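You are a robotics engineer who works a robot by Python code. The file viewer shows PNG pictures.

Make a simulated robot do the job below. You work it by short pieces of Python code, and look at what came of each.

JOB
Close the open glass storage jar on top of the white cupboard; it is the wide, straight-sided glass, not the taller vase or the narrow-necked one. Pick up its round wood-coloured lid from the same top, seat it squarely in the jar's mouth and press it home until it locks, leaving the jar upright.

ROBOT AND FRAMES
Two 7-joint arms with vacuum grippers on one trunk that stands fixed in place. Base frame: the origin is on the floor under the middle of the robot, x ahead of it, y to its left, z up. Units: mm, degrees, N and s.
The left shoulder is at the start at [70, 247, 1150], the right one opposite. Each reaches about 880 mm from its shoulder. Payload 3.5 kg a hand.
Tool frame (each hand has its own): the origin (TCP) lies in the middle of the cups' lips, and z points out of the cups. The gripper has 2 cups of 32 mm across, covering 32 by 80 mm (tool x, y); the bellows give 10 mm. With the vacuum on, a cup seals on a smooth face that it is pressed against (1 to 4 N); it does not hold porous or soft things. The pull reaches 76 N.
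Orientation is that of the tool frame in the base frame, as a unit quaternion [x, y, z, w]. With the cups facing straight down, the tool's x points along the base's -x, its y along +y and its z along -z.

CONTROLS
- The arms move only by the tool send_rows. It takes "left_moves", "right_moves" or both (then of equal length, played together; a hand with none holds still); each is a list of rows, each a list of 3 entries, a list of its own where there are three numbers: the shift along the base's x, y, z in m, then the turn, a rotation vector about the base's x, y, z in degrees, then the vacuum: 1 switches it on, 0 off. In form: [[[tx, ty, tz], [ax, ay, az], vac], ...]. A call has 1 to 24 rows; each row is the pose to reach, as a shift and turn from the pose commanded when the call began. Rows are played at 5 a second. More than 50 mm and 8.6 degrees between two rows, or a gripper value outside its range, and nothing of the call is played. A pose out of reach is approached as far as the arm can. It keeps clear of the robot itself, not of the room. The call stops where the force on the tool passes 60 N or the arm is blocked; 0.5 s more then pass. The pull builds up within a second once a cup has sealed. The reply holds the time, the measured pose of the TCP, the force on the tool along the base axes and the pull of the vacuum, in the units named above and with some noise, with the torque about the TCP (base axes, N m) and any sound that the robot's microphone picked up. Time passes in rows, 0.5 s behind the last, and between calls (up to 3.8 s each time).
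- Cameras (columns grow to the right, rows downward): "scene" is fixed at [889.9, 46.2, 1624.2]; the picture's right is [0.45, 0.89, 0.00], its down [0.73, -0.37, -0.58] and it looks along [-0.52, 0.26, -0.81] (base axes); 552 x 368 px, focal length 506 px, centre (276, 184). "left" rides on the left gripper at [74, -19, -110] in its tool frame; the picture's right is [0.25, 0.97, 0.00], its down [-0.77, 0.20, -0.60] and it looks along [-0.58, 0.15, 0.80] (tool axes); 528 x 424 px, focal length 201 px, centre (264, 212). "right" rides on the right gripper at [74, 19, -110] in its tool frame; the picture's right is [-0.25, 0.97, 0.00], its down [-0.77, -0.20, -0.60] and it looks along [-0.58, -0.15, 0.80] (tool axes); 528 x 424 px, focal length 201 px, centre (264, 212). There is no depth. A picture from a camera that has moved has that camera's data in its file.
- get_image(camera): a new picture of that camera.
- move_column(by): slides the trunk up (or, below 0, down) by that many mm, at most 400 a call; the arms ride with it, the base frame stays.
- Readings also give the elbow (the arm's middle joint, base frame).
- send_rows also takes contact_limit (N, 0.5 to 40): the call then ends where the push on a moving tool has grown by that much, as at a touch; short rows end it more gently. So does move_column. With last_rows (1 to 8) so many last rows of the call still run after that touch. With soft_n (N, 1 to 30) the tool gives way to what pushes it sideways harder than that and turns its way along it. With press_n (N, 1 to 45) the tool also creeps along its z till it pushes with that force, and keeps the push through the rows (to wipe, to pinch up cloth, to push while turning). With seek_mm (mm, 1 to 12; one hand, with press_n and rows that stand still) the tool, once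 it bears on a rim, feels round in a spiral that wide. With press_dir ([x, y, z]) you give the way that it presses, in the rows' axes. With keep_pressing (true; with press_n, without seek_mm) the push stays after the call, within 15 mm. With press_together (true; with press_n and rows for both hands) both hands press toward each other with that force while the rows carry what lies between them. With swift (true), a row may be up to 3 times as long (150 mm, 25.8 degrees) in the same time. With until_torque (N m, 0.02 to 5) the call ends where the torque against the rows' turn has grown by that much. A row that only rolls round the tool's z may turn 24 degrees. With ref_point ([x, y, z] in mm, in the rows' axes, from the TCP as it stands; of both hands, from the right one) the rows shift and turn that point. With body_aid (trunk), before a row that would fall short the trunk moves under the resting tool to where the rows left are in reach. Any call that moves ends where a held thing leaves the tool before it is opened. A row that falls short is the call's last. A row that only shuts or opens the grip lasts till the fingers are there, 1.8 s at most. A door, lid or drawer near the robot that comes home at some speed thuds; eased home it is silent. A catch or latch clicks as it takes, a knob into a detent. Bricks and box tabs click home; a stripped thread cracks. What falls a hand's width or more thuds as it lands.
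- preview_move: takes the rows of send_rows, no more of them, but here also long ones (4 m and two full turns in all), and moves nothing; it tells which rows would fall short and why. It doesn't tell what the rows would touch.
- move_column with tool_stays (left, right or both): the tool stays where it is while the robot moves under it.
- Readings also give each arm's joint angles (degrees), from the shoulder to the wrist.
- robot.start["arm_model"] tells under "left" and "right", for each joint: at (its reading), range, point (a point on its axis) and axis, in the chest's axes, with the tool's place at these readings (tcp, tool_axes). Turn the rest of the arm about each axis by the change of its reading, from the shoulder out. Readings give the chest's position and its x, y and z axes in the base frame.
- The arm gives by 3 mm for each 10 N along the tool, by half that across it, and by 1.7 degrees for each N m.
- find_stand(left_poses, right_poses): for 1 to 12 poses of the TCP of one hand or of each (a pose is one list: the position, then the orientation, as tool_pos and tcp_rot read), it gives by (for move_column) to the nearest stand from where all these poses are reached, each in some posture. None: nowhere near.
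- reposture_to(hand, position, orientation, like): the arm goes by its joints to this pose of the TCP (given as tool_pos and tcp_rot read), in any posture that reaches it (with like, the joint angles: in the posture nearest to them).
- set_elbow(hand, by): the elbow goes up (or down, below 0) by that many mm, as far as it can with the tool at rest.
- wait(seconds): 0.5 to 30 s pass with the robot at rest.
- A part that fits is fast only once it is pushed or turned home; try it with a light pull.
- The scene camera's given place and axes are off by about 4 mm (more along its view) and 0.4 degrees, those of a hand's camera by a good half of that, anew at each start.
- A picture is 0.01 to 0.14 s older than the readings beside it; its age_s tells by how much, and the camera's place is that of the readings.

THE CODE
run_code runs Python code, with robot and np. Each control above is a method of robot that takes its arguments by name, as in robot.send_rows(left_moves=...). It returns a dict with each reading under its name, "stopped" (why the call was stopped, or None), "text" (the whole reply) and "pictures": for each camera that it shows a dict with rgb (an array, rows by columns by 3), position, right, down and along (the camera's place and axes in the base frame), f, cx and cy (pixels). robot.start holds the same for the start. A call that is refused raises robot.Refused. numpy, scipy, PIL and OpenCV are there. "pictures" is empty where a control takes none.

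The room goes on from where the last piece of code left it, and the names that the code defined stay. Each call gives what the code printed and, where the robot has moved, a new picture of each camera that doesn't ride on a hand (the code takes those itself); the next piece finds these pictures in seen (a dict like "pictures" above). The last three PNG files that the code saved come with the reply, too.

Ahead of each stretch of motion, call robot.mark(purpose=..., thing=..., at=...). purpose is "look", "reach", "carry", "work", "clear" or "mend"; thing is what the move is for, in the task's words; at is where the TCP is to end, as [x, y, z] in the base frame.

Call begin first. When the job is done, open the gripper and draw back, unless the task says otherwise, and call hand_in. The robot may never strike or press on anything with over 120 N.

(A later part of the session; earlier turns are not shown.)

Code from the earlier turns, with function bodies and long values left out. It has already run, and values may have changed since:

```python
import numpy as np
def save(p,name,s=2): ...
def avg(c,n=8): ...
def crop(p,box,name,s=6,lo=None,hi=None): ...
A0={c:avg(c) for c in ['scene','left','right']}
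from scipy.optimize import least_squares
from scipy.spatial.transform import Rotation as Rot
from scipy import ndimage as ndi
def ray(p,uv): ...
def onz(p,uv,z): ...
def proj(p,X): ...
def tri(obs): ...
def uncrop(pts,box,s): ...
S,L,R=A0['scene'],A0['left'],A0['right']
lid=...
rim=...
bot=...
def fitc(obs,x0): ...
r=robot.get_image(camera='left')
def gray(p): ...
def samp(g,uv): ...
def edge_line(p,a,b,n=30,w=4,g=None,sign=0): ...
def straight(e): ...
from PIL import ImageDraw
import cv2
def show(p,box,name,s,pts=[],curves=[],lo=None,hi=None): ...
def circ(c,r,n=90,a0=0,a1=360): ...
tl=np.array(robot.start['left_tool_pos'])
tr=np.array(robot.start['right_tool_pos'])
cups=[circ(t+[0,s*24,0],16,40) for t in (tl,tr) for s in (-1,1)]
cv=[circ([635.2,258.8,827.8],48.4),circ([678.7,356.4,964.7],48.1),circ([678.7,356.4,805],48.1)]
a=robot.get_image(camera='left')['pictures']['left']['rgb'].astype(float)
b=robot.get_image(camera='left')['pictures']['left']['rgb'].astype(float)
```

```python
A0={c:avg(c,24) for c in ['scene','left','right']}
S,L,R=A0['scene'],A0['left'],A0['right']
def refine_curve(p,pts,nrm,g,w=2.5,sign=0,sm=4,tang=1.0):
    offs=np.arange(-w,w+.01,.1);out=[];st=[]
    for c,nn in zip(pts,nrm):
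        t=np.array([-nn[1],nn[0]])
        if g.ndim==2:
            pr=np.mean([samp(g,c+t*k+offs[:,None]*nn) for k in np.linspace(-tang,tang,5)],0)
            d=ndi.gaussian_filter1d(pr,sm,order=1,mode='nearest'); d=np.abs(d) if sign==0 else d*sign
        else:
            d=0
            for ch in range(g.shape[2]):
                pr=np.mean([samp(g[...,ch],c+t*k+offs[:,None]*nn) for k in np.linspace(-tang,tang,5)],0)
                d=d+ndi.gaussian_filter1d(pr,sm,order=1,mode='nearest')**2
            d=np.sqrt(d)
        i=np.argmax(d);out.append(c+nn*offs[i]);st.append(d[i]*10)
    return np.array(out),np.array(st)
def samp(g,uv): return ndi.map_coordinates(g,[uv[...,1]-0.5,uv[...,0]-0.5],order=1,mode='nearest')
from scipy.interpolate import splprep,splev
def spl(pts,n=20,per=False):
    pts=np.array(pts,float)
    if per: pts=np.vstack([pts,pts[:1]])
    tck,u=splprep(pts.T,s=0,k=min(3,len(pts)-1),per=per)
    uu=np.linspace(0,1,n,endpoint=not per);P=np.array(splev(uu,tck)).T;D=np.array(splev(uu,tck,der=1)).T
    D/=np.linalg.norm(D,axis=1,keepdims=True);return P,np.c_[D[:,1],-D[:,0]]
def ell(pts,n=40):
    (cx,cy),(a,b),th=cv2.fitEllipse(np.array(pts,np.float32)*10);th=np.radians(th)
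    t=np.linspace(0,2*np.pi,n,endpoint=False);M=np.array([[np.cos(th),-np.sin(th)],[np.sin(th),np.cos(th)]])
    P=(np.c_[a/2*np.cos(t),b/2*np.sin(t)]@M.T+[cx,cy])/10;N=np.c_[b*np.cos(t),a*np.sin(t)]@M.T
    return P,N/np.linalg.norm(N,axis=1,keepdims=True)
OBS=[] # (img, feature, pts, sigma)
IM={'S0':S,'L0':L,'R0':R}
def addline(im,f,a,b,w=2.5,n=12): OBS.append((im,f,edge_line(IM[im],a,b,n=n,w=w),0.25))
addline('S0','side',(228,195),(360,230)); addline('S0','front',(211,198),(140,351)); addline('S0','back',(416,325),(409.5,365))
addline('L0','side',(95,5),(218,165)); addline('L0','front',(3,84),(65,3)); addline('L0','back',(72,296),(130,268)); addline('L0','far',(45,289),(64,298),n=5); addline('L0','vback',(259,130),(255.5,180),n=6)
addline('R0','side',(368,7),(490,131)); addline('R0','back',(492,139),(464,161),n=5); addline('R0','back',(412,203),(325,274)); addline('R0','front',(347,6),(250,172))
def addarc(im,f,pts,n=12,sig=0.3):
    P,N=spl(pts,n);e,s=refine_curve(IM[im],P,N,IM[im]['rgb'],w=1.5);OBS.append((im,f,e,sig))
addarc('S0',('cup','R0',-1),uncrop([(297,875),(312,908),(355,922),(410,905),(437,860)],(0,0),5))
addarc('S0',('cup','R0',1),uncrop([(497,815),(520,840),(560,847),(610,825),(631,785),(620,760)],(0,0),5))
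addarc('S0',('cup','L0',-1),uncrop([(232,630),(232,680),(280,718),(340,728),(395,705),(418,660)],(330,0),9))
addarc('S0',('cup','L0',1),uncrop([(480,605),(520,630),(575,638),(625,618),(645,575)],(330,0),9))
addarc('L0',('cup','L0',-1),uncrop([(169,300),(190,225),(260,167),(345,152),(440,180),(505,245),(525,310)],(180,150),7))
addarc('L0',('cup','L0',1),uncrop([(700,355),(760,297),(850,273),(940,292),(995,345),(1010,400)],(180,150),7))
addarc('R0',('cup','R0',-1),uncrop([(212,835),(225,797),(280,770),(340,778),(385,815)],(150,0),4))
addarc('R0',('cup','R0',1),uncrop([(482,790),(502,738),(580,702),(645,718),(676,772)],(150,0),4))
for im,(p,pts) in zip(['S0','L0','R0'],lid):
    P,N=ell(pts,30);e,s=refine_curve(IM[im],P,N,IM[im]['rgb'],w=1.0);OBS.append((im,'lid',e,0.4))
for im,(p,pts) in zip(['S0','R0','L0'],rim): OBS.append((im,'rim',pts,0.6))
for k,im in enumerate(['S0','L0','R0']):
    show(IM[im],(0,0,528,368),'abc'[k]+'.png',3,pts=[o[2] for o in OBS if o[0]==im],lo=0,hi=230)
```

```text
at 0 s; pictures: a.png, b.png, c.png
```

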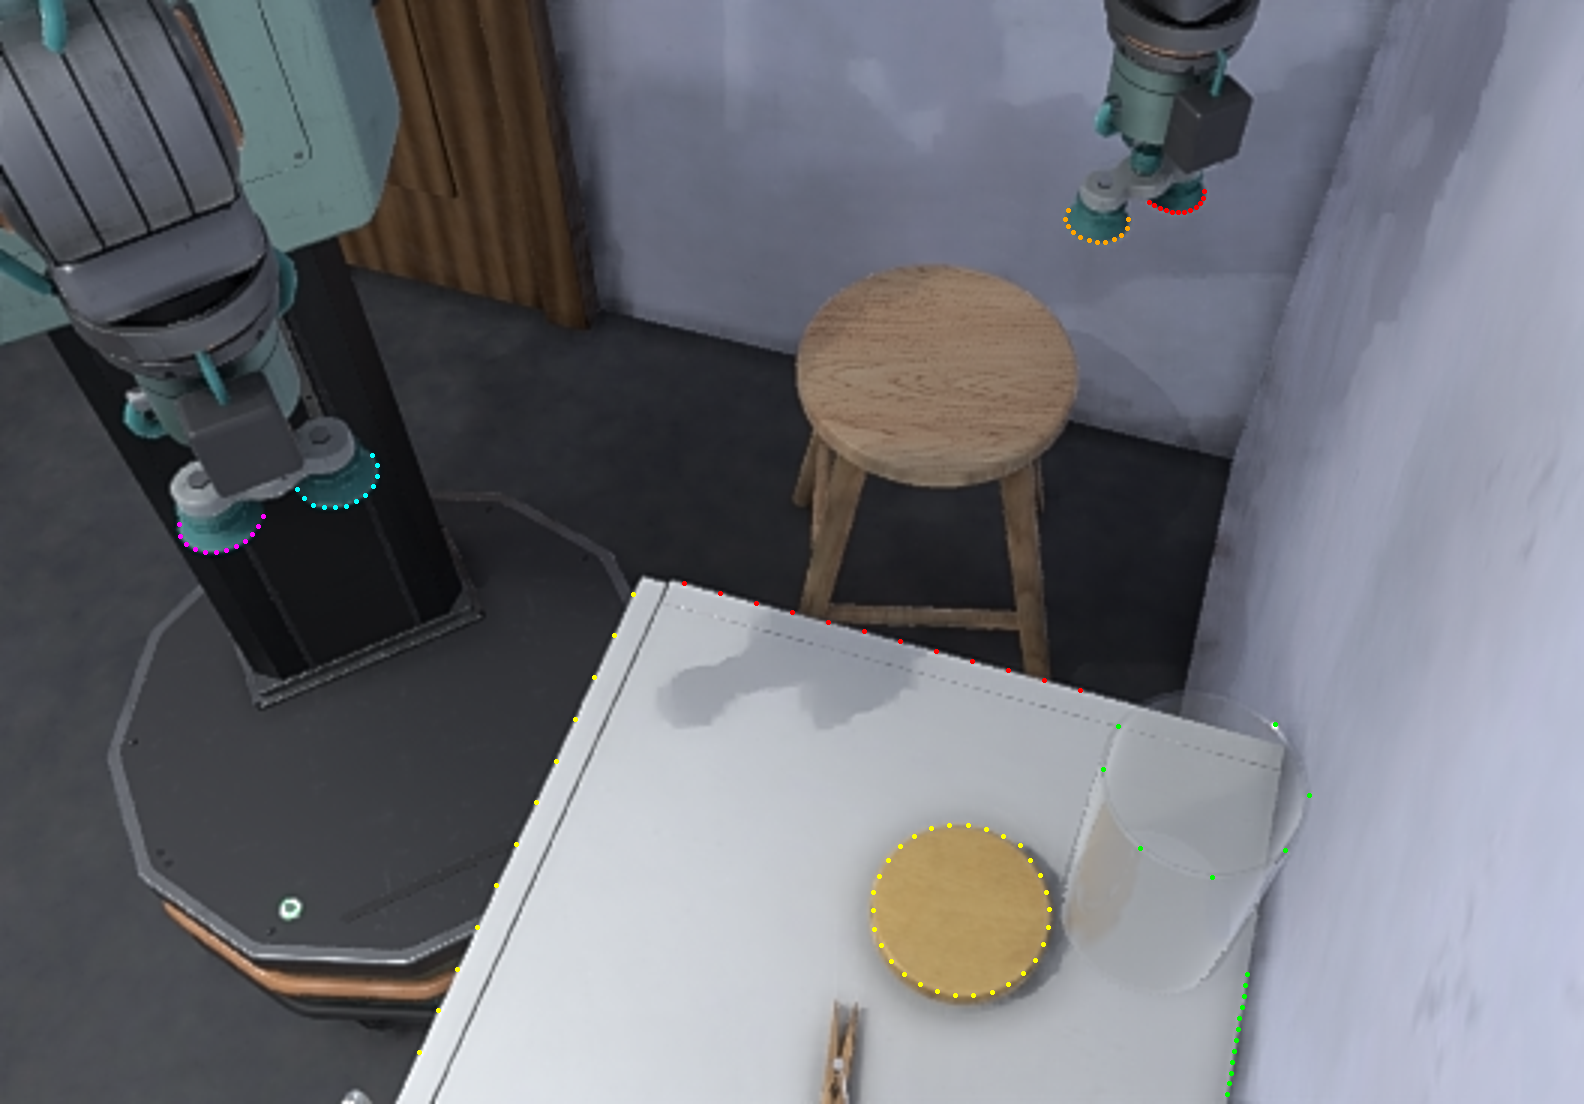

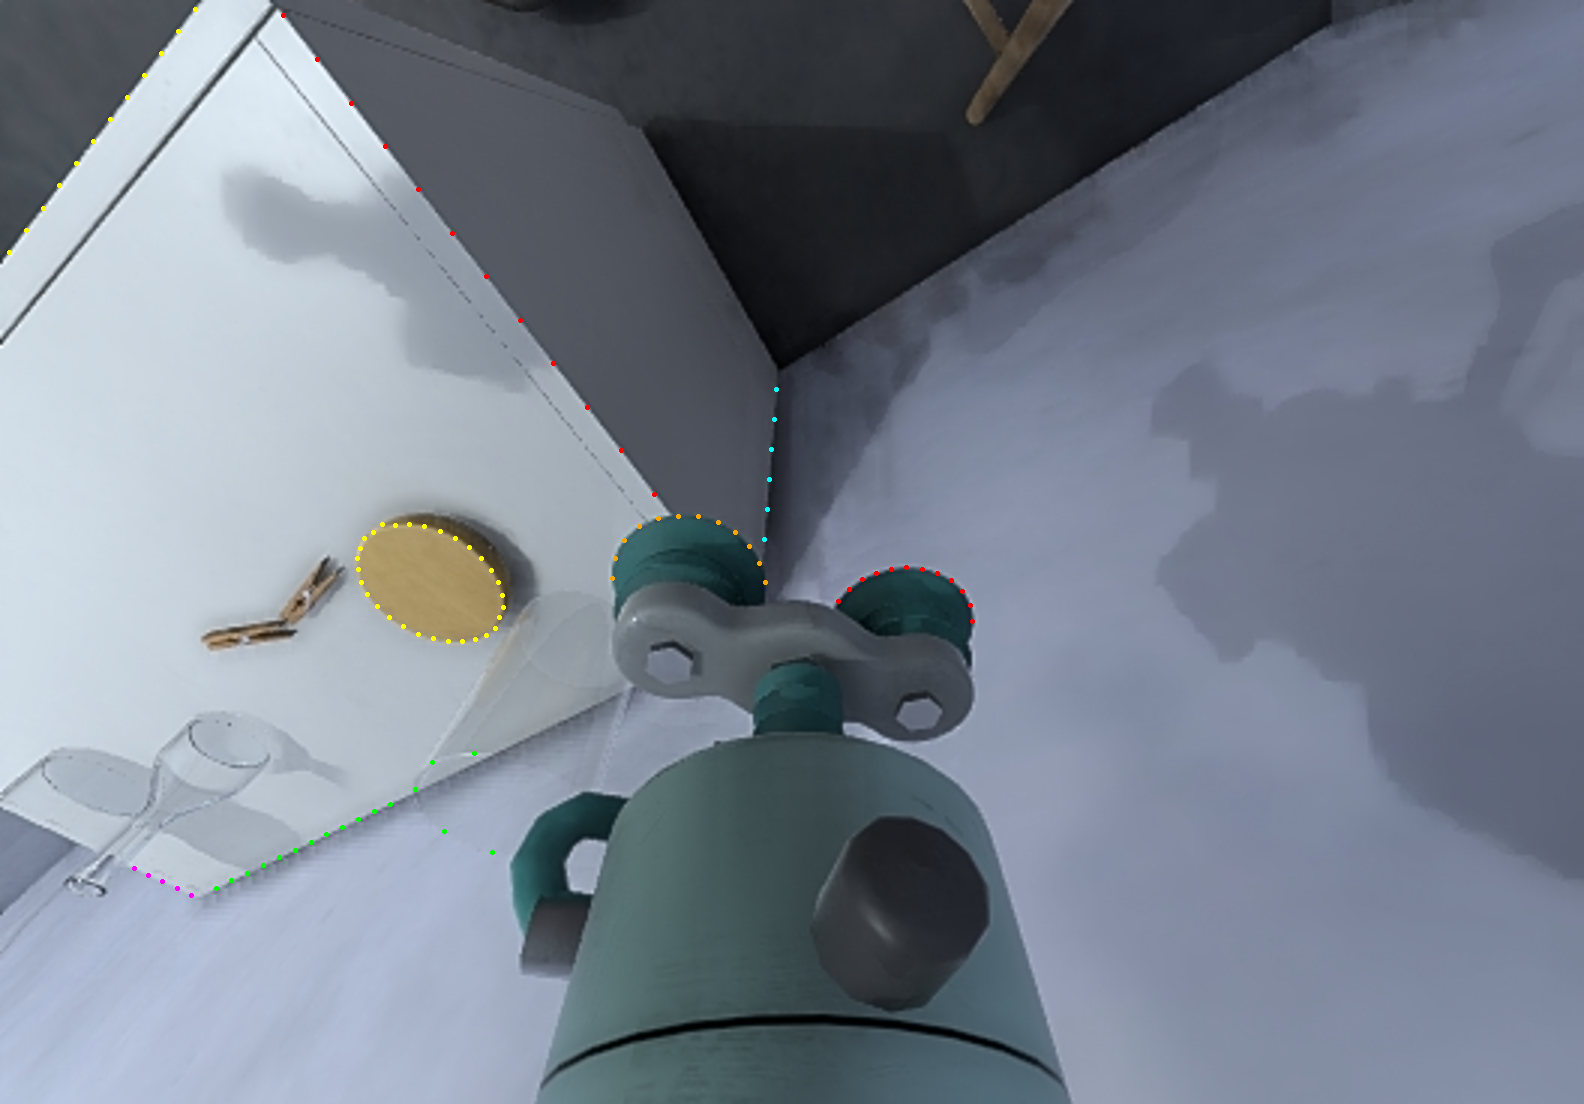

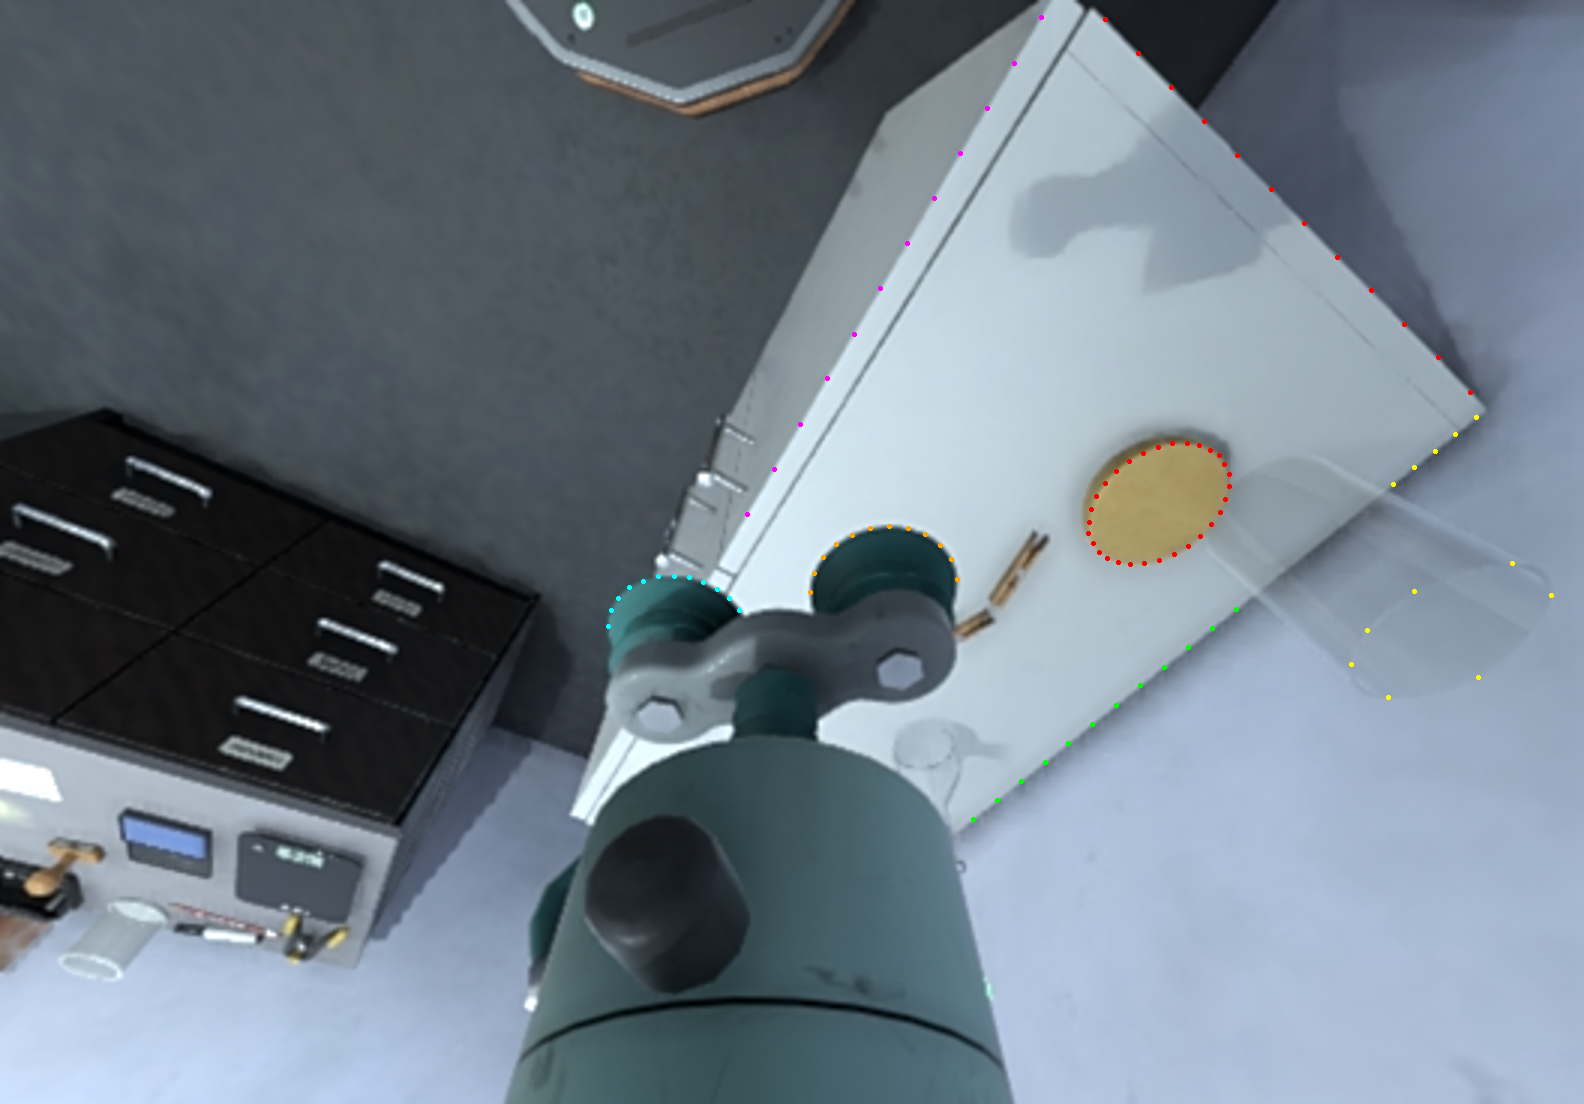

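```python
addline('L0','wall',(275,114),(430,16),n=10)
def Rc(p):
    M=np.c_[p['right'],p['down'],p['along']];u,s,vt=np.linalg.svd(M);return u@vt
Rdown=np.diag([-1.,1,-1])
def mountR(s):
    yaw=np.arctan2(0.2527,0.9675); a=np.array([-0.6034*np.cos(yaw),s*0.6034*np.sin(yaw),0.7975]);a/=np.linalg.norm(a)
    r=np.array([s*np.sin(yaw),np.cos(yaw),0]);return np.c_[r,np.cross(a,r),a]
MR={'L':mountR(1),'R':mountR(-1)};MT={'L':np.array([74,-19.3,-110.]),'R':np.array([74,19.3,-110.])}
def toolpose(im):
    p=IM[im];Rt=Rc(p)@MR[im[0]].T;return p['position']-Rt@MT[im[0]],Rt
for im in ['L0','R0']: t,Rt=toolpose(im);print(t.round(1),Rot.from_matrix(Rt).as_quat().round(4))
PAR={'S':(np.zeros(6),[4,4,7,.4,.4,.4]),'L':(np.zeros(6),[2.5,2.5,4,.25,.25,.25]),'R':(np.zeros(6),[2.5,2.5,4,.25,.25,.25]),
'f':(np.zeros(3),[.002]*3),
'cupb':(np.array([805,45,-100,370,786,700,810,0.]),[100,10,100,100,100,300,300,3]),'lid':(np.array([635,259,828,48.]),[50]*4),'rim':(np.array([679,356,965,48.]),[50]*4),
'cup':(np.array([24,16,0.]),[.3,.5,.7])}
def addpose(im,sp=0.7,sr=0.07): PAR['p'+im]=(np.zeros(6),[sp]*3+[sr]*3)
addpose('L0');addpose('R0',1.5)
def tpose(v,im):
    t,Rt=toolpose(im);d=v['p'+im];return t+d[:3],Rot.from_rotvec(np.radians(d[3:])).as_matrix()@Rt
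def cam(v,im):
    p=IM[im];k=im[0];d=v[k]
    if k=='S': pos,M=p['position'],Rc(p)
    else:
        t,Rt=tpose(v,im);pos,M=t+Rt@MT[k],Rt@MR[k]
    pos=pos+M@d[:3];M=M@Rot.from_rotvec(np.radians(d[3:])).as_matrix()
    return dict(p,position=pos,right=M[:,0],down=M[:,1],along=M[:,2],f=p['f']*(1+v['f']['SLR'.index(k)]))
def res_line(p,uv,X,D):
    n=np.cross(X-p['position'],D);l=np.array([n@p['right'],n@p['down'],n@p['along']*p['f']]);l/=np.hypot(l[0],l[1])
    return (uv[:,0]-p['cx'])*l[0]+(uv[:,1]-p['cy'])*l[1]+l[2]
def res_circ(p,uv,C,r,n=np.array([0,0,1.])):
    def g(uv):
        d=ray(p,uv);t=((C-p['position'])@n)/(d@n);return np.linalg.norm(p['position']+d*t[:,None]-C,axis=1)-r
    g0=g(uv);return g0/np.hypot((g(uv+[.01,0])-g0)*100,(g(uv+[0,.01])-g0)*100)
EXTRA={}
def res_one(v,cams,o):
    im,f,uv,sig=o;p=cams[im]
    zt,psi,ds,df,db,dfar,dw,dzf=v['cupb'];psi=np.radians(psi)
    a=np.array([np.cos(psi),np.sin(psi),0]);b=np.array([np.sin(psi),-np.cos(psi),0]);z=np.array([0,0,1.])
    if f=='side': return res_line(p,uv,b*ds+z*zt,a)
    if f=='far': return res_line(p,uv,b*dfar+z*zt,a)
    if f=='front': return res_line(p,uv,a*df+z*(zt+dzf),b)
    if f=='back': return res_line(p,uv,a*db+z*zt,b)
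    if f=='wall': return res_line(p,uv,a*dw,b)
    if f=='vback': return res_line(p,uv,a*db+b*ds,z)
    if f in('lid','rim'): return res_circ(p,uv,v[f][:3],v[f][3])
    if f[0]=='cup':
        t,Rt=tpose(v,f[1]);return res_circ(p,uv,t+Rt@[0,f[2]*v['cup'][0],v['cup'][2]],v['cup'][1],Rt[:,2])
    return EXTRA[f if isinstance(f,str) else f[0]](v,p,uv,f)
V={}
def solve(verbose=True):
    global V,SD,COV,IDX
    keys=list(PAR);x0=np.concatenate([PAR[k][0] for k in keys]);sg=np.concatenate([PAR[k][1] for k in keys])
    ix=np.cumsum([0]+[len(PAR[k][0]) for k in keys]);un=lambda x:{k:x[ix[i]:ix[i+1]] for i,k in enumerate(keys)}
    xs=np.concatenate([V[k] if k in V and len(V[k])==len(PAR[k][0]) else PAR[k][0] for k in keys])
    ims=set(o[0] for o in OBS)
    def res(x):
        v=un(x);cams={im:cam(v,im) for im in ims}
        r=np.concatenate([res_one(v,cams,o)/o[3] for o in OBS]);r=np.sign(r)*np.sqrt(8*(np.sqrt(1+r*r/4)-1))
        return np.r_[r,(x-x0)/sg]
    r=least_squares(res,xs,x_scale=np.minimum(sg,3));V=un(r.x);COV=np.linalg.inv(r.jac.T@r.jac);SD=un(np.sqrt(np.diag(COV)));IDX=un(np.arange(len(x0)))
    if verbose:
        for k in keys: print(k,V[k].round(3 if k=='f' else 2),SD[k].round(2))
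        cams={im:cam(V,im) for im in ims}
        print([(o[0],o[1],round(float(res_one(V,cams,o).mean()),2),round(float(res_one(V,cams,o).std()),2)) for o in OBS]);print(r.cost)
np.set_printoptions(suppress=True,linewidth=160)
solve()
```

```text
[ 426.8  470.  1075.8] [-2.e-04  1.e+00 -0.e+00  1.e-04]
[ 456.6   20.2 1131.4] [-3.e-04  1.e+00 -4.e-04 -4.e-04]
S [ 2.03  0.38  0.49 -0.48  0.23  0.29] [1.65 1.51 2.84 0.1  0.11 0.09]
L [-0.87  0.69  0.34 -0.06 -0.17 -0.01] [0.22 0.46 0.8  0.09 0.09 0.08]
R [ 2.89 -0.66 -3.76 -0.    0.09 -0.13] [0.25 0.47 0.84 0.1  0.1  0.09]
f [-0.  0.  0.] [0. 0. 0.]
cupb [801.81  45.11 100.81 378.09 796.57 898.01 799.1   -2.23] [1.43 0.09 1.18 0.99 1.13 3.8  1.76 0.71]
lid [640.76 259.86 825.71  49.06] [1.03 0.87 1.34 0.18]
rim [682.93 359.22 964.68  48.96] [1.11 0.86 1.13 0.3 ]
cup [24.12 16.32  0.07] [0.1  0.08 0.66]
pL0 [-0.47 -0.16 -0.06 -0.01 -0.01  0.  ] [0.65 0.69 0.65 0.07 0.07 0.06]
pR0 [ 1.97  0.51  0.34  0.01 -0.   -0.03] [0.92 1.32 0.88 0.07 0.07 0.06]
[('S0', 'side', 0.0, 0.04), ('S0', 'front', 0.01, 0.09), ('S0', 'back', 0.0, 0.14), ('L0', 'side', -0.0, 0.08), ('L0', 'front', -0.01, 0.03), ('L0', 'back', 0.01, 0.04), ('L0', 'far', 0.0, 0.06), ('L0', 'vback', -0.02, 0.17), ('R0', 'side', -0.0, 0.12), ('R0', 'back', 0.0, 0.03), ('R0', 'back', -0.01, 0.03), ('R0', 'front', 0.0, 0.06), ('S0', ('cup', 'R0', -1), 0.01, 0.13), ('S0', ('cup', 'R0', 1), 0.08, 0.15), ('S0', ('cup', 'L0', -1), -0.0, 0.1), ('S0', ('cup', 'L0', 1), -0.05, 0.15), ('L0', ('cup', 'L0', -1), 0.02, 0.18), ('L0', ('cup', 'L0', 1), 0.02, 0.11), ('R0', ('cup', 'R0', -1), 0.04, 0.12), ('R0', ('cup', 'R0', 1), -0.09, 0.1), ('S0', 'lid', 0.05, 0.33), ('L0', 'lid', -0.06, 0.31), ('R0', 'lid', 0.0, 0.21), ('S0', 'rim', -0.0, 0.34), ('R0', 'rim', 0.02, 0.28), ('L0', 'rim',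 0.05, 0.2), ('L0', 'wall', 0.0, 0.06)]
47.38301567950569
at 0 s; pictures: none, as the robot has not moved
```

```python
Sc=cam(V,'S0');tL,_=tpose(V,'L0');tR,_=tpose(V,'R0')
def shifted(p,t): return dict(p,position=p['position']-t)
for a_,b_ in [((625,345),(320,722)),((790,295),(460,672)),((598,518),(372,828)),((745,462),(503,778))]:
    print(tri([(shifted(Sc,tL),uncrop([a_],(330,0),9)[0]),(shifted(Sc,tR),uncrop([b_],(0,0),5)[0])]))
ax=np.array([0.0806,-0.9967,0]);fw=np.array([0.9967,0.0806,0]);W=tR+[0,0,190]
t=np.linspace(0,2*np.pi,120)
cs=[proj(Sc,W+ax*s*w+r*(np.cos(t)[:,None]*fw+np.sin(t)[:,None]*np.array([0,0,1]))) for r,w in [(45,32)] for s in(-1,1)]
cs+=[proj(Sc,circ(tR+[0,0,135],38)),proj(Sc,circ(tL+[0,0,135],38))]
show(S,(0,0,200,220),'a.png',5,curves=cs,lo=0,hi=200)
show(S,(330,0,450,100),'b.png',7,curves=cs+[proj(Sc,L['position'])],lo=0,hi=200)
print(proj(Sc,L['position']),proj(Sc,R['position']))
def rows_abs(ps,yaws,base,vac): return [[list((np.array(p)-base)/1000),[0,0,float(y)],vac] for p,y in zip(ps,yaws)]
pv=robot.preview_move(left_moves=rows_abs([[600,280,1000],[641,260,900],[641,260,824],[641,260,1010],[683,359,1010],[683,359,970]],[-45]*6,tL,0))
print(pv['text'])
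```

```text
(array([ 43.01452534, -13.70079939,  94.75798477]), [array([-0.03, -0.12]), array([0.06, 0.16])])
(array([44.9941065 , 15.1963691 , 95.84891316]), [array([-0.15, -0.63]), array([0.31, 0.81])])
(array([ 46.94362862, -14.17764298,  64.07318115]), [array([-0.03, -0.1 ]), array([0.05, 0.12])])
(array([46.66324699, 14.30075761, 64.12487525]), [array([-0.05, -0.17]), array([0.09, 0.22])])
[[351.94228193 -15.45086689]] [[62.51875568 53.28615669]]
every row is in reach
at 0 s; pictures: scene, a.png, b.png
```

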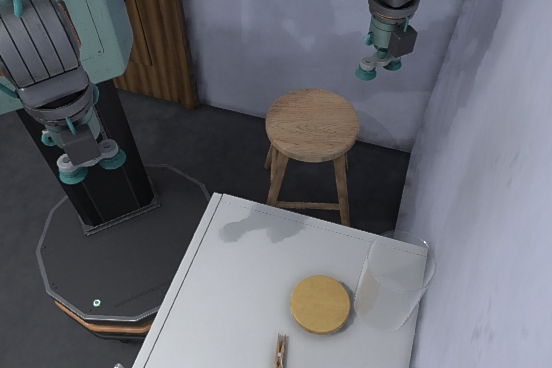

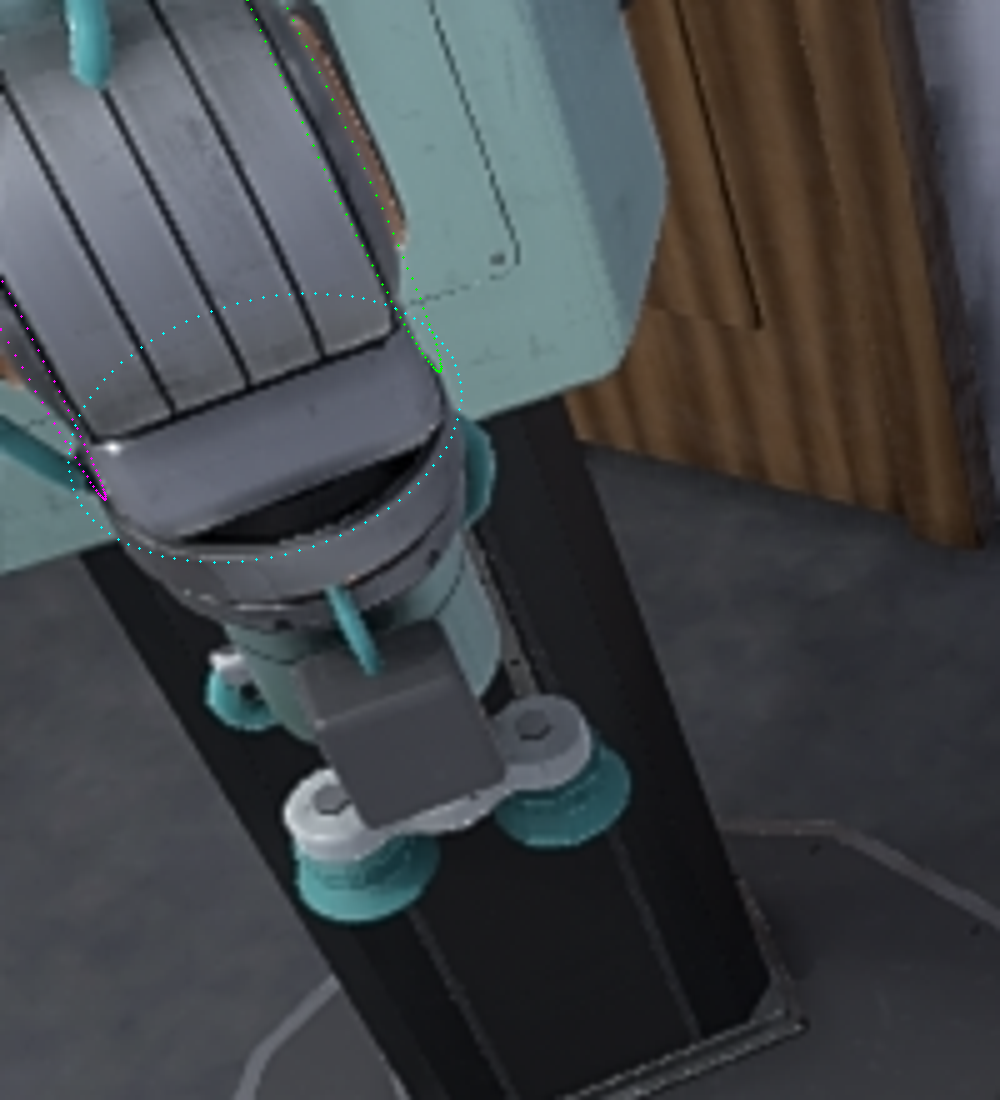

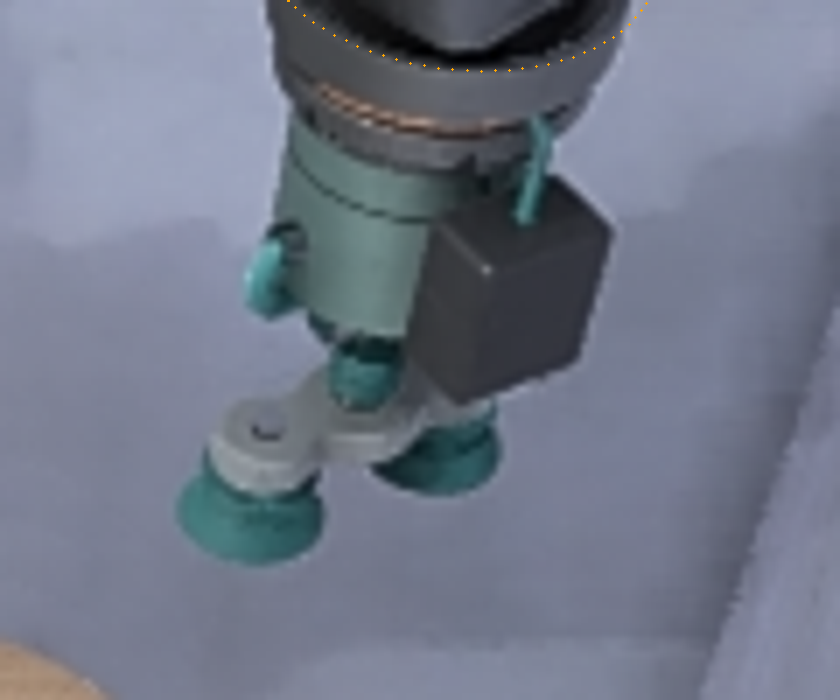

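```python
CMD=np.array([426.6,470.0,1075.6]);YAW=0.
def ease(n): 
    t=np.arange(1,n+1)/n;return 3*t**2-2*t**3
def bez(ctrl,n):
    from scipy.special import comb
    ctrl=np.array(ctrl,float);k=len(ctrl)-1;t=np.linspace(0,1,400)[:,None]
    P=sum(comb(k,i)*t**i*(1-t)**(k-i)*ctrl[i] for i in range(k+1))
    s=np.r_[0,np.cumsum(np.linalg.norm(np.diff(P,axis=0),axis=1))]
    return np.array([np.interp(ease(n)*s[-1],s,P[:,j]) for j in range(3)]).T
def go(ps,vac,yaw=None,**kw):
    global CMD,YAW
    ps=np.array(ps,float);n=len(ps);yaw=YAW if yaw is None else yaw
    vs=vac if isinstance(vac,list) else [vac]*n
    rows=[[[float(x) for x in (p-CMD)/1000],[0,0,float((yaw-YAW)*e)],v] for p,e,v in zip(ps,ease(n),vs)]
    r=robot.send_rows(left_moves=rows,**kw);CMD=ps[-1].copy();YAW=yaw
    print('\n'.join(l for l in r['text'].split('\n') if not l.startswith('right_')));return r
T=np.array([639,257,975.])
ps=bez([CMD,[530,335,1065],[625,255,1035],T],12)
print(np.linalg.norm(np.diff(np.vstack([CMD,ps]),axis=0),axis=1).round(), np.linalg.norm(ps[:,:2]-V['rim'][:2],axis=1).round())
robot.mark(purpose='reach',thing='round wood-coloured lid',at=[float(x) for x in T])
r1=go(ps,0,-30)
IM['L1']=avg('left',16);IM['S1']=avg('scene',16);IM['R1']=avg('right',16)
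print(toolpose('L1')[0],toolpose('R1')[0])
crop(IM['L1'],(0,0,528,424),'a.png',3,0,230);crop(IM['R1'],(0,0,528,424),'b.png',2,0,230);
```

```text
[ 7. 18. 27. 34. 39. 41. 41. 39. 34. 27. 18.  7.] [274. 258. 235. 207. 177. 150. 128. 116. 112. 112. 112. 111.]
time_s: 3.0
left_tool_pos: [640.4, 257.6, 972.6]
left_tcp_rot: [0.258, 0.966, 0.0, -0.002]
left_contact_force: [0.6, -0.1, -1.0]
left_torque: [-0.02, 0.02, 0.0]
left_pull: 0.1
left_joint angles: [123.6, -12.5, -30.8, 74.8, -47.3, -44.0, -1.7]
left_elbow: [376.5, 184.8, 1324.3]
left joints allow a turn about the tool's z of: [190.0, -250.0]
trunk travel left (down, up): [-646.0, 194.0]
chest position: [0.0, 1.1, 1149.3]
chest axes: [[1.0, 0.0, -0.0003], [0.0, 1.0, -0.0001], [0.0003, 0.0001, 1.0]]
[639.80036645 257.66017881 971.81572828] [ 457.0174481    20.26372844 1131.25087702]
at 3 s; pictures: scene, a.png, b.png
```

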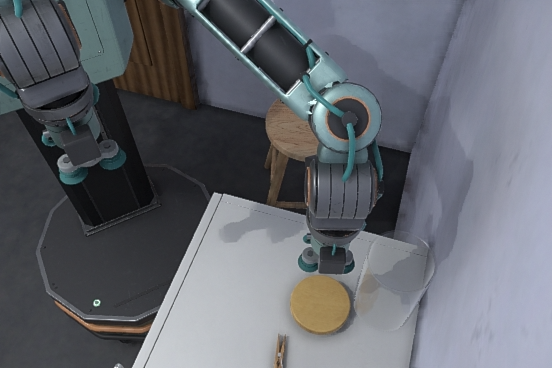

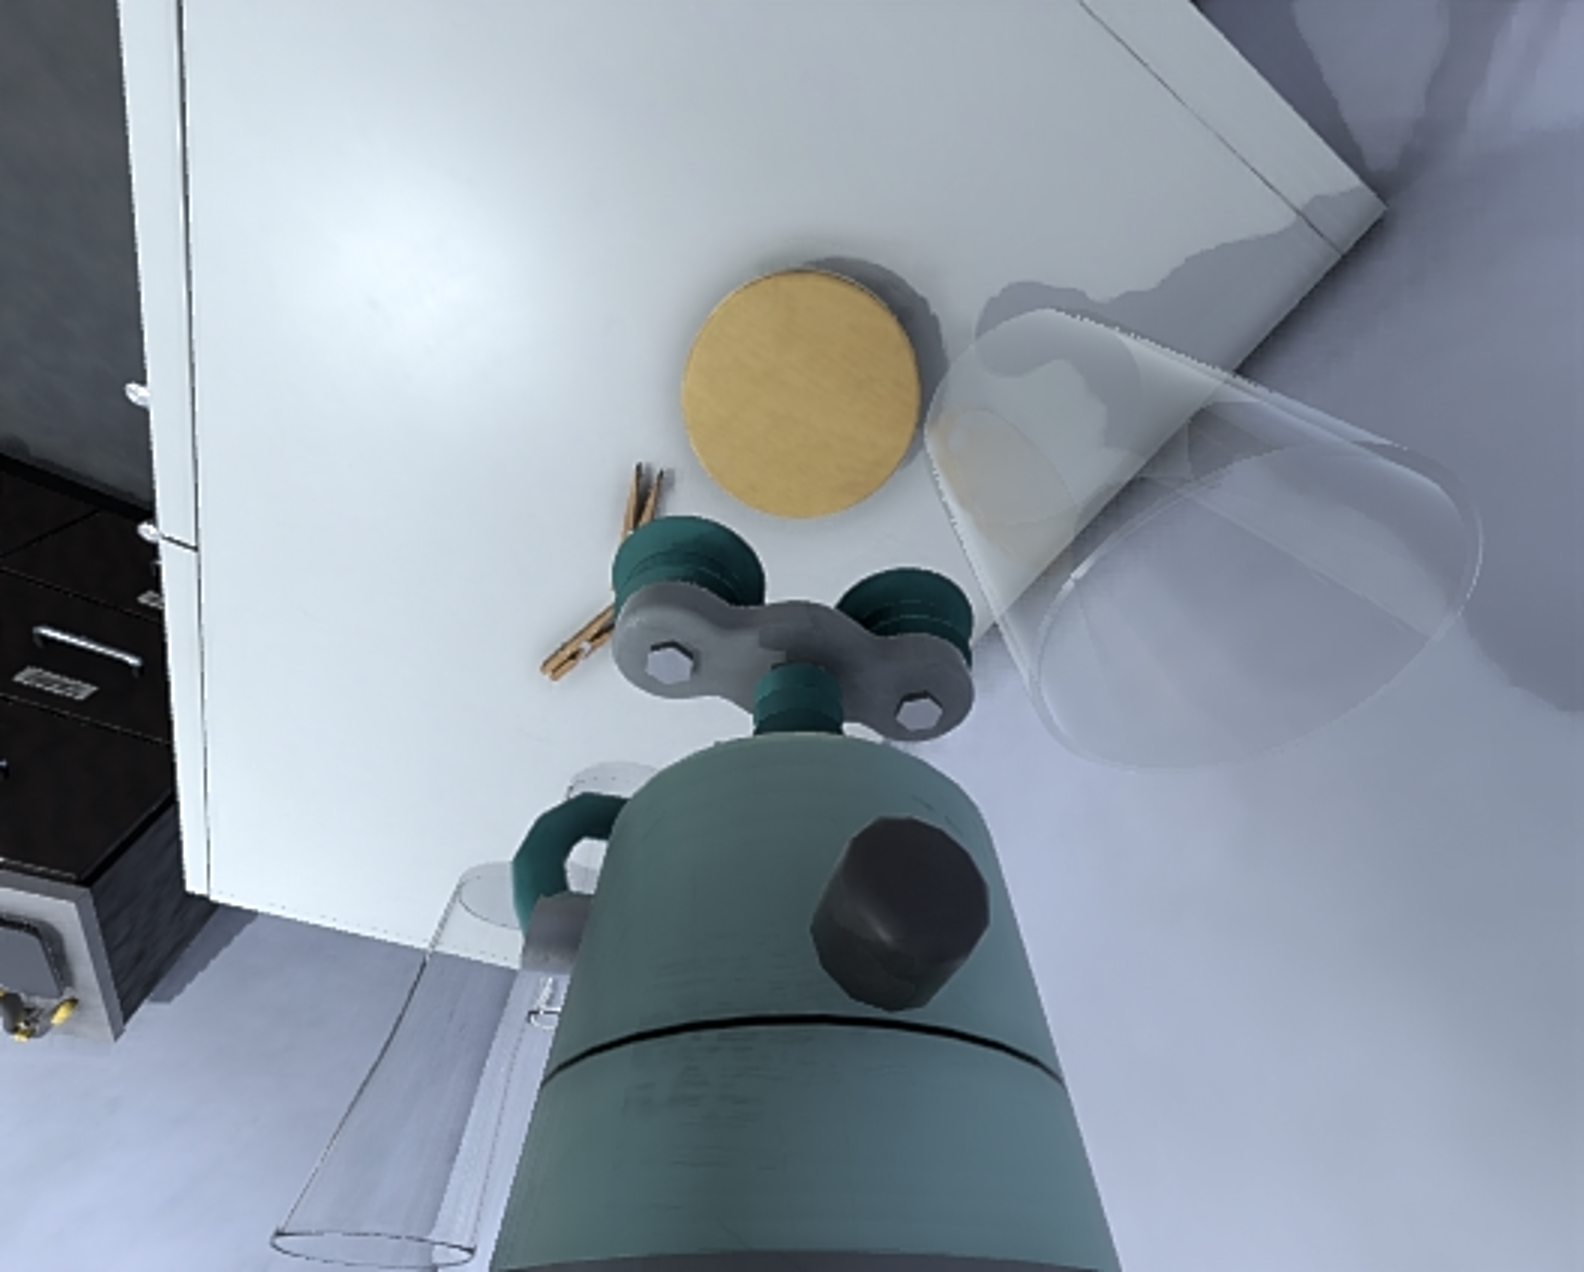

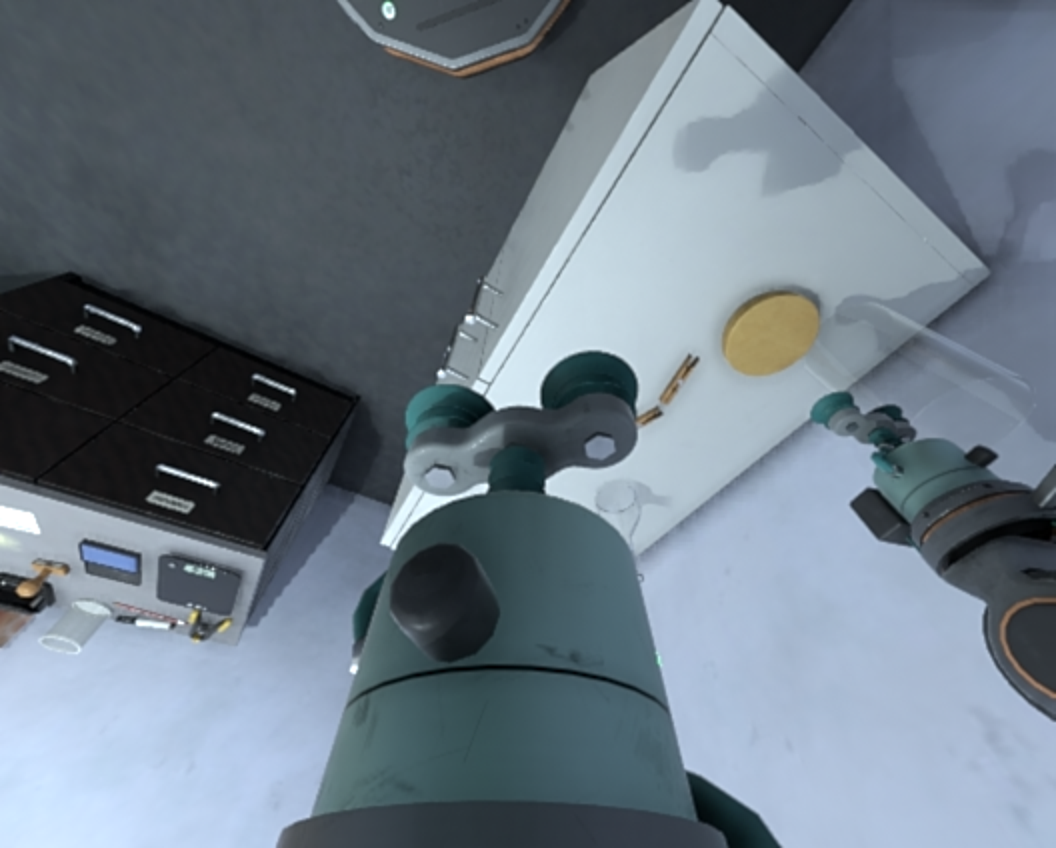

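```python
print(r1['right_tool_pos'])
addpose('L1',1.0,0.1)
addline('L1','side',(400,3),(459,66));addline('L1','back',(458,73),(416,119));addline('L1','front',(40,5),(48.5,120));addline('L1','front',(55,195),(61.5,293));addline('L1','far',(75,301),(138,315))
P,N=ell(np.array([(682,395),(800,270),(920,395),(800,518),(717,305),(885,308),(885,482),(716,482)])/3,40)
e,s=refine_curve(IM['L1'],P,N,IM['L1']['rgb'],w=1.2);OBS.append(('L1','lid',e,0.4))
solve(False)
c=cam(V,'L1')
show(IM['L1'],(330,135,505,265),'a.png',9,curves=[proj(c,circ(V['rim'][:3],V['rim'][3],40))],lo=120,hi=200)
show(IM['L1'],(215,75,325,185),'b.png',9,curves=[proj(c,circ(V['lid'][:3],V['lid'][3],40))],lo=50,hi=220)
t,Rt=tpose(V,'L1')
show(IM['S1'],(280,215,450,345),'c.png',8,curves=[proj(cam(V,'S1'),circ(t+Rt@[0,s*24,0],16.3,30)) for s in(-1,1)],lo=0,hi=220)
print(V['lid'],V['rim'],V['pL1'])
```

```text
[460.4, 20.7, 1130.4]
[641.00662782 259.59407187 824.80980703  49.40236249] [683.28617734 359.1016016  963.99244972  49.03392822] [ 0.39299007  0.36972794  1.05056331 -0.03421889  0.07949903  0.00575671]
at 3 s; pictures: a.png, b.png, c.png
```

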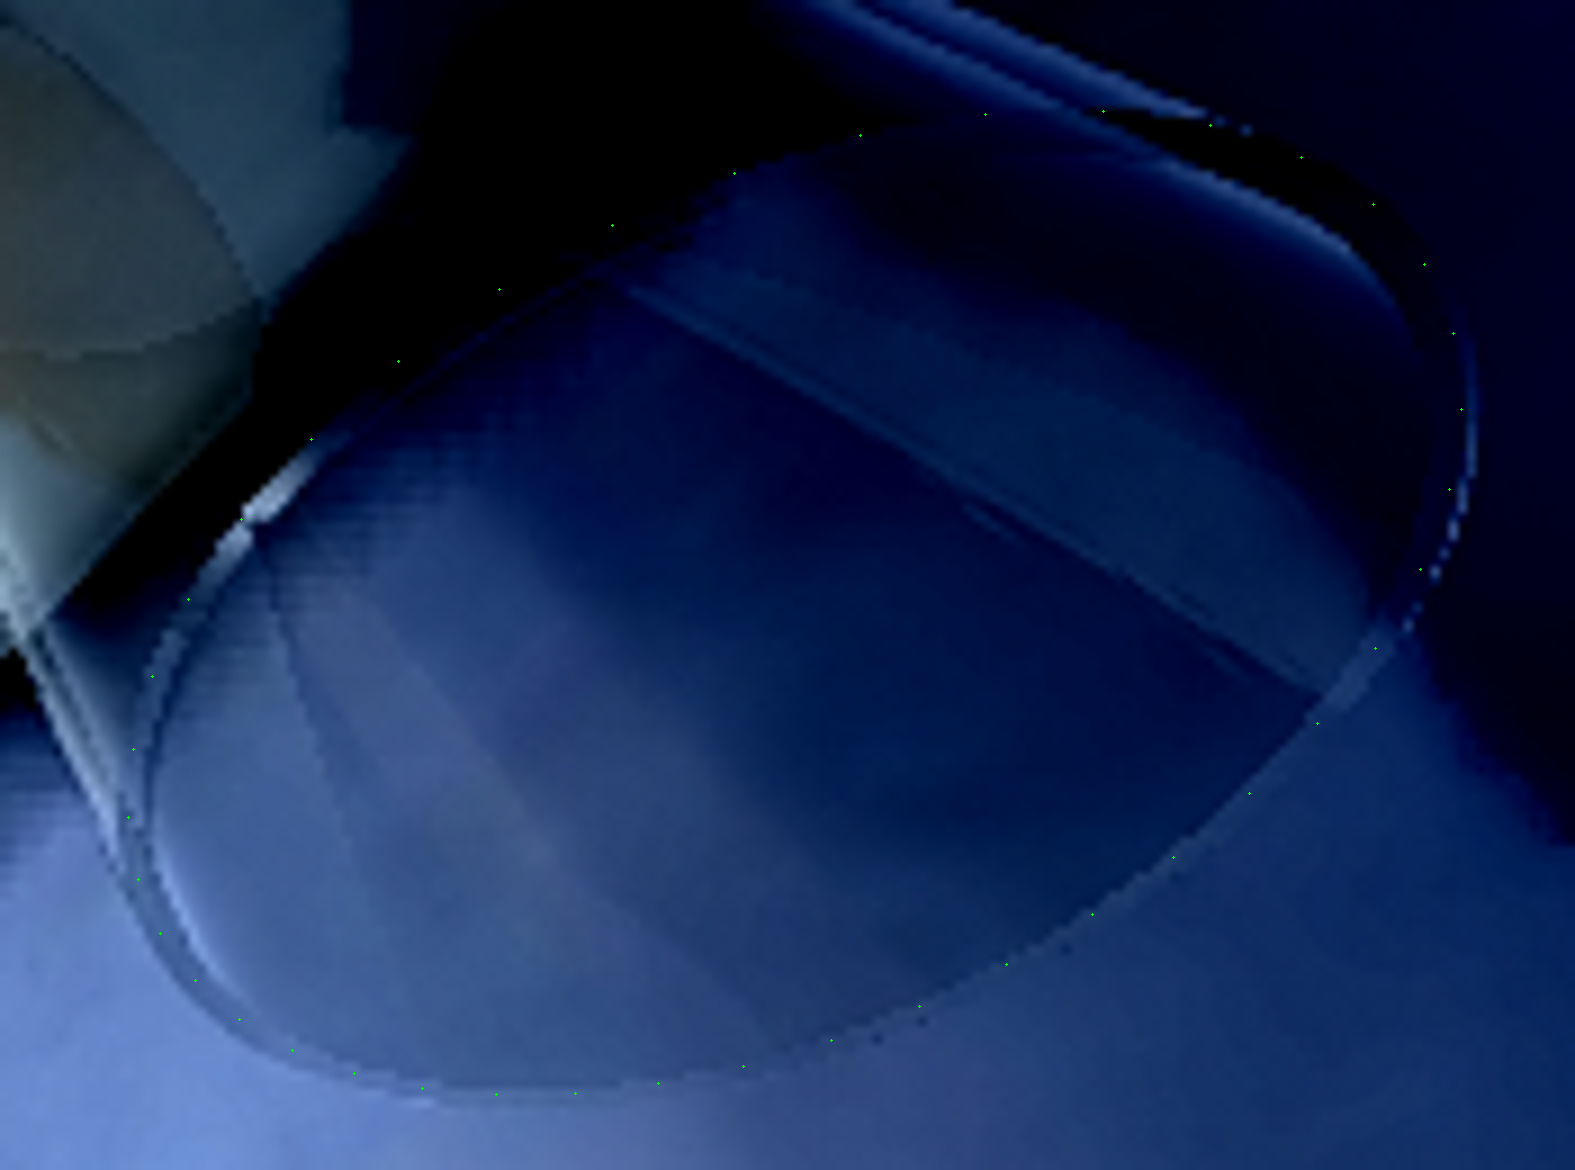

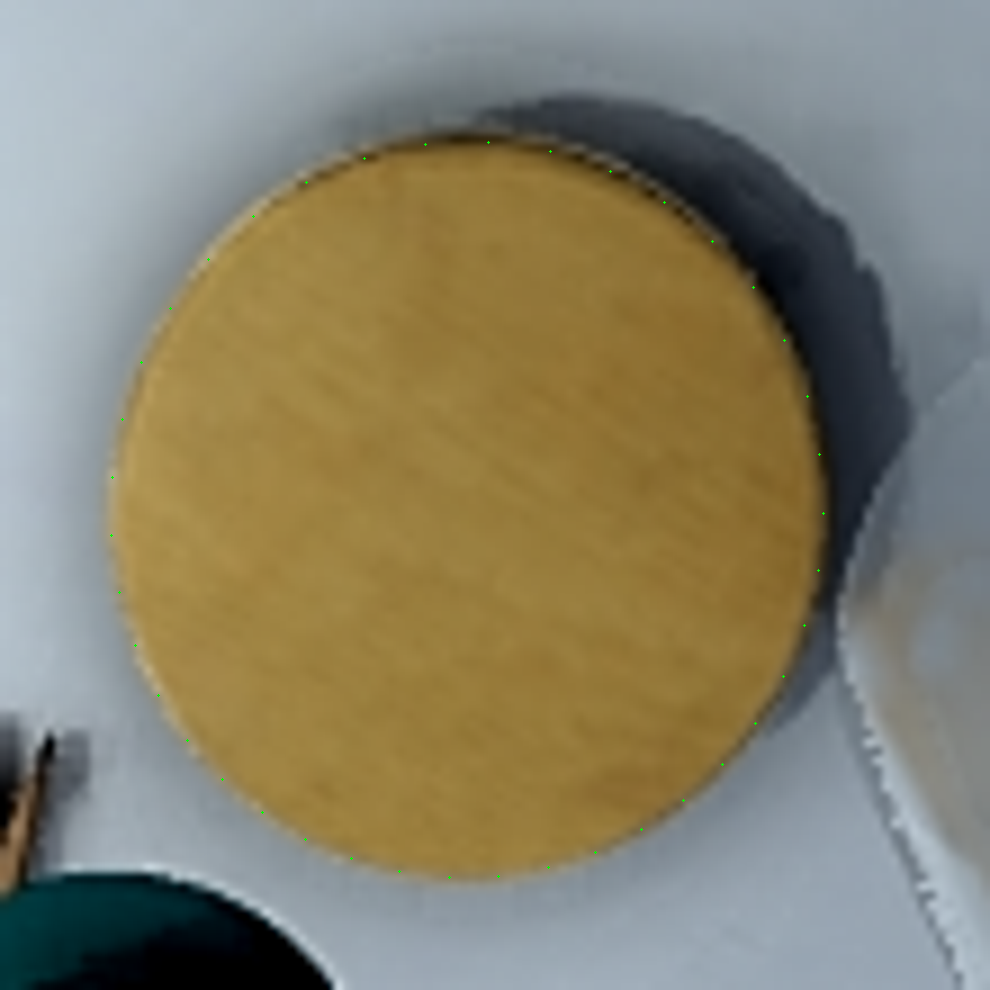

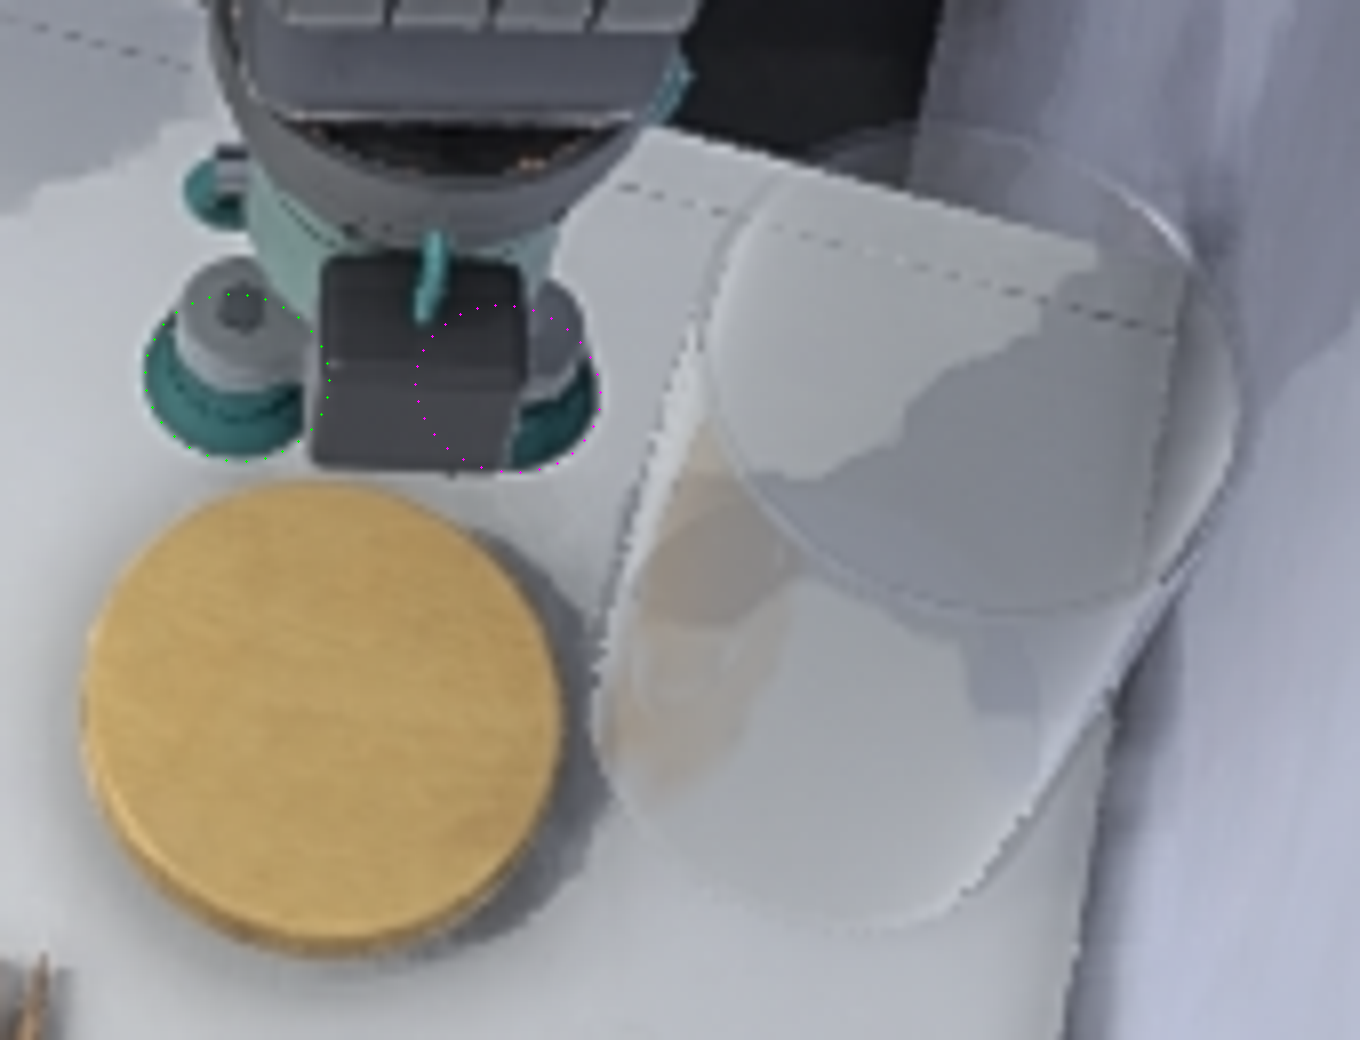

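```python
def hp(p,sig=3,gain=8):
    g=gray(p);h=np.clip(128+gain*(g-ndi.gaussian_filter(g,sig)),0,255);return dict(p,rgb=np.dstack([h]*3))
crop(hp(IM['L1']),(330,135,505,265),'a.png',9,0,255)
crop(hp(IM['S1']),(345,220,445,340),'b.png',10,0,255)
crop(hp(IM['R0'],3,14),(395,140,525,240),'c.png',10,0,255);
```

```text
at 3 s; pictures: a.png, b.png, c.png
```

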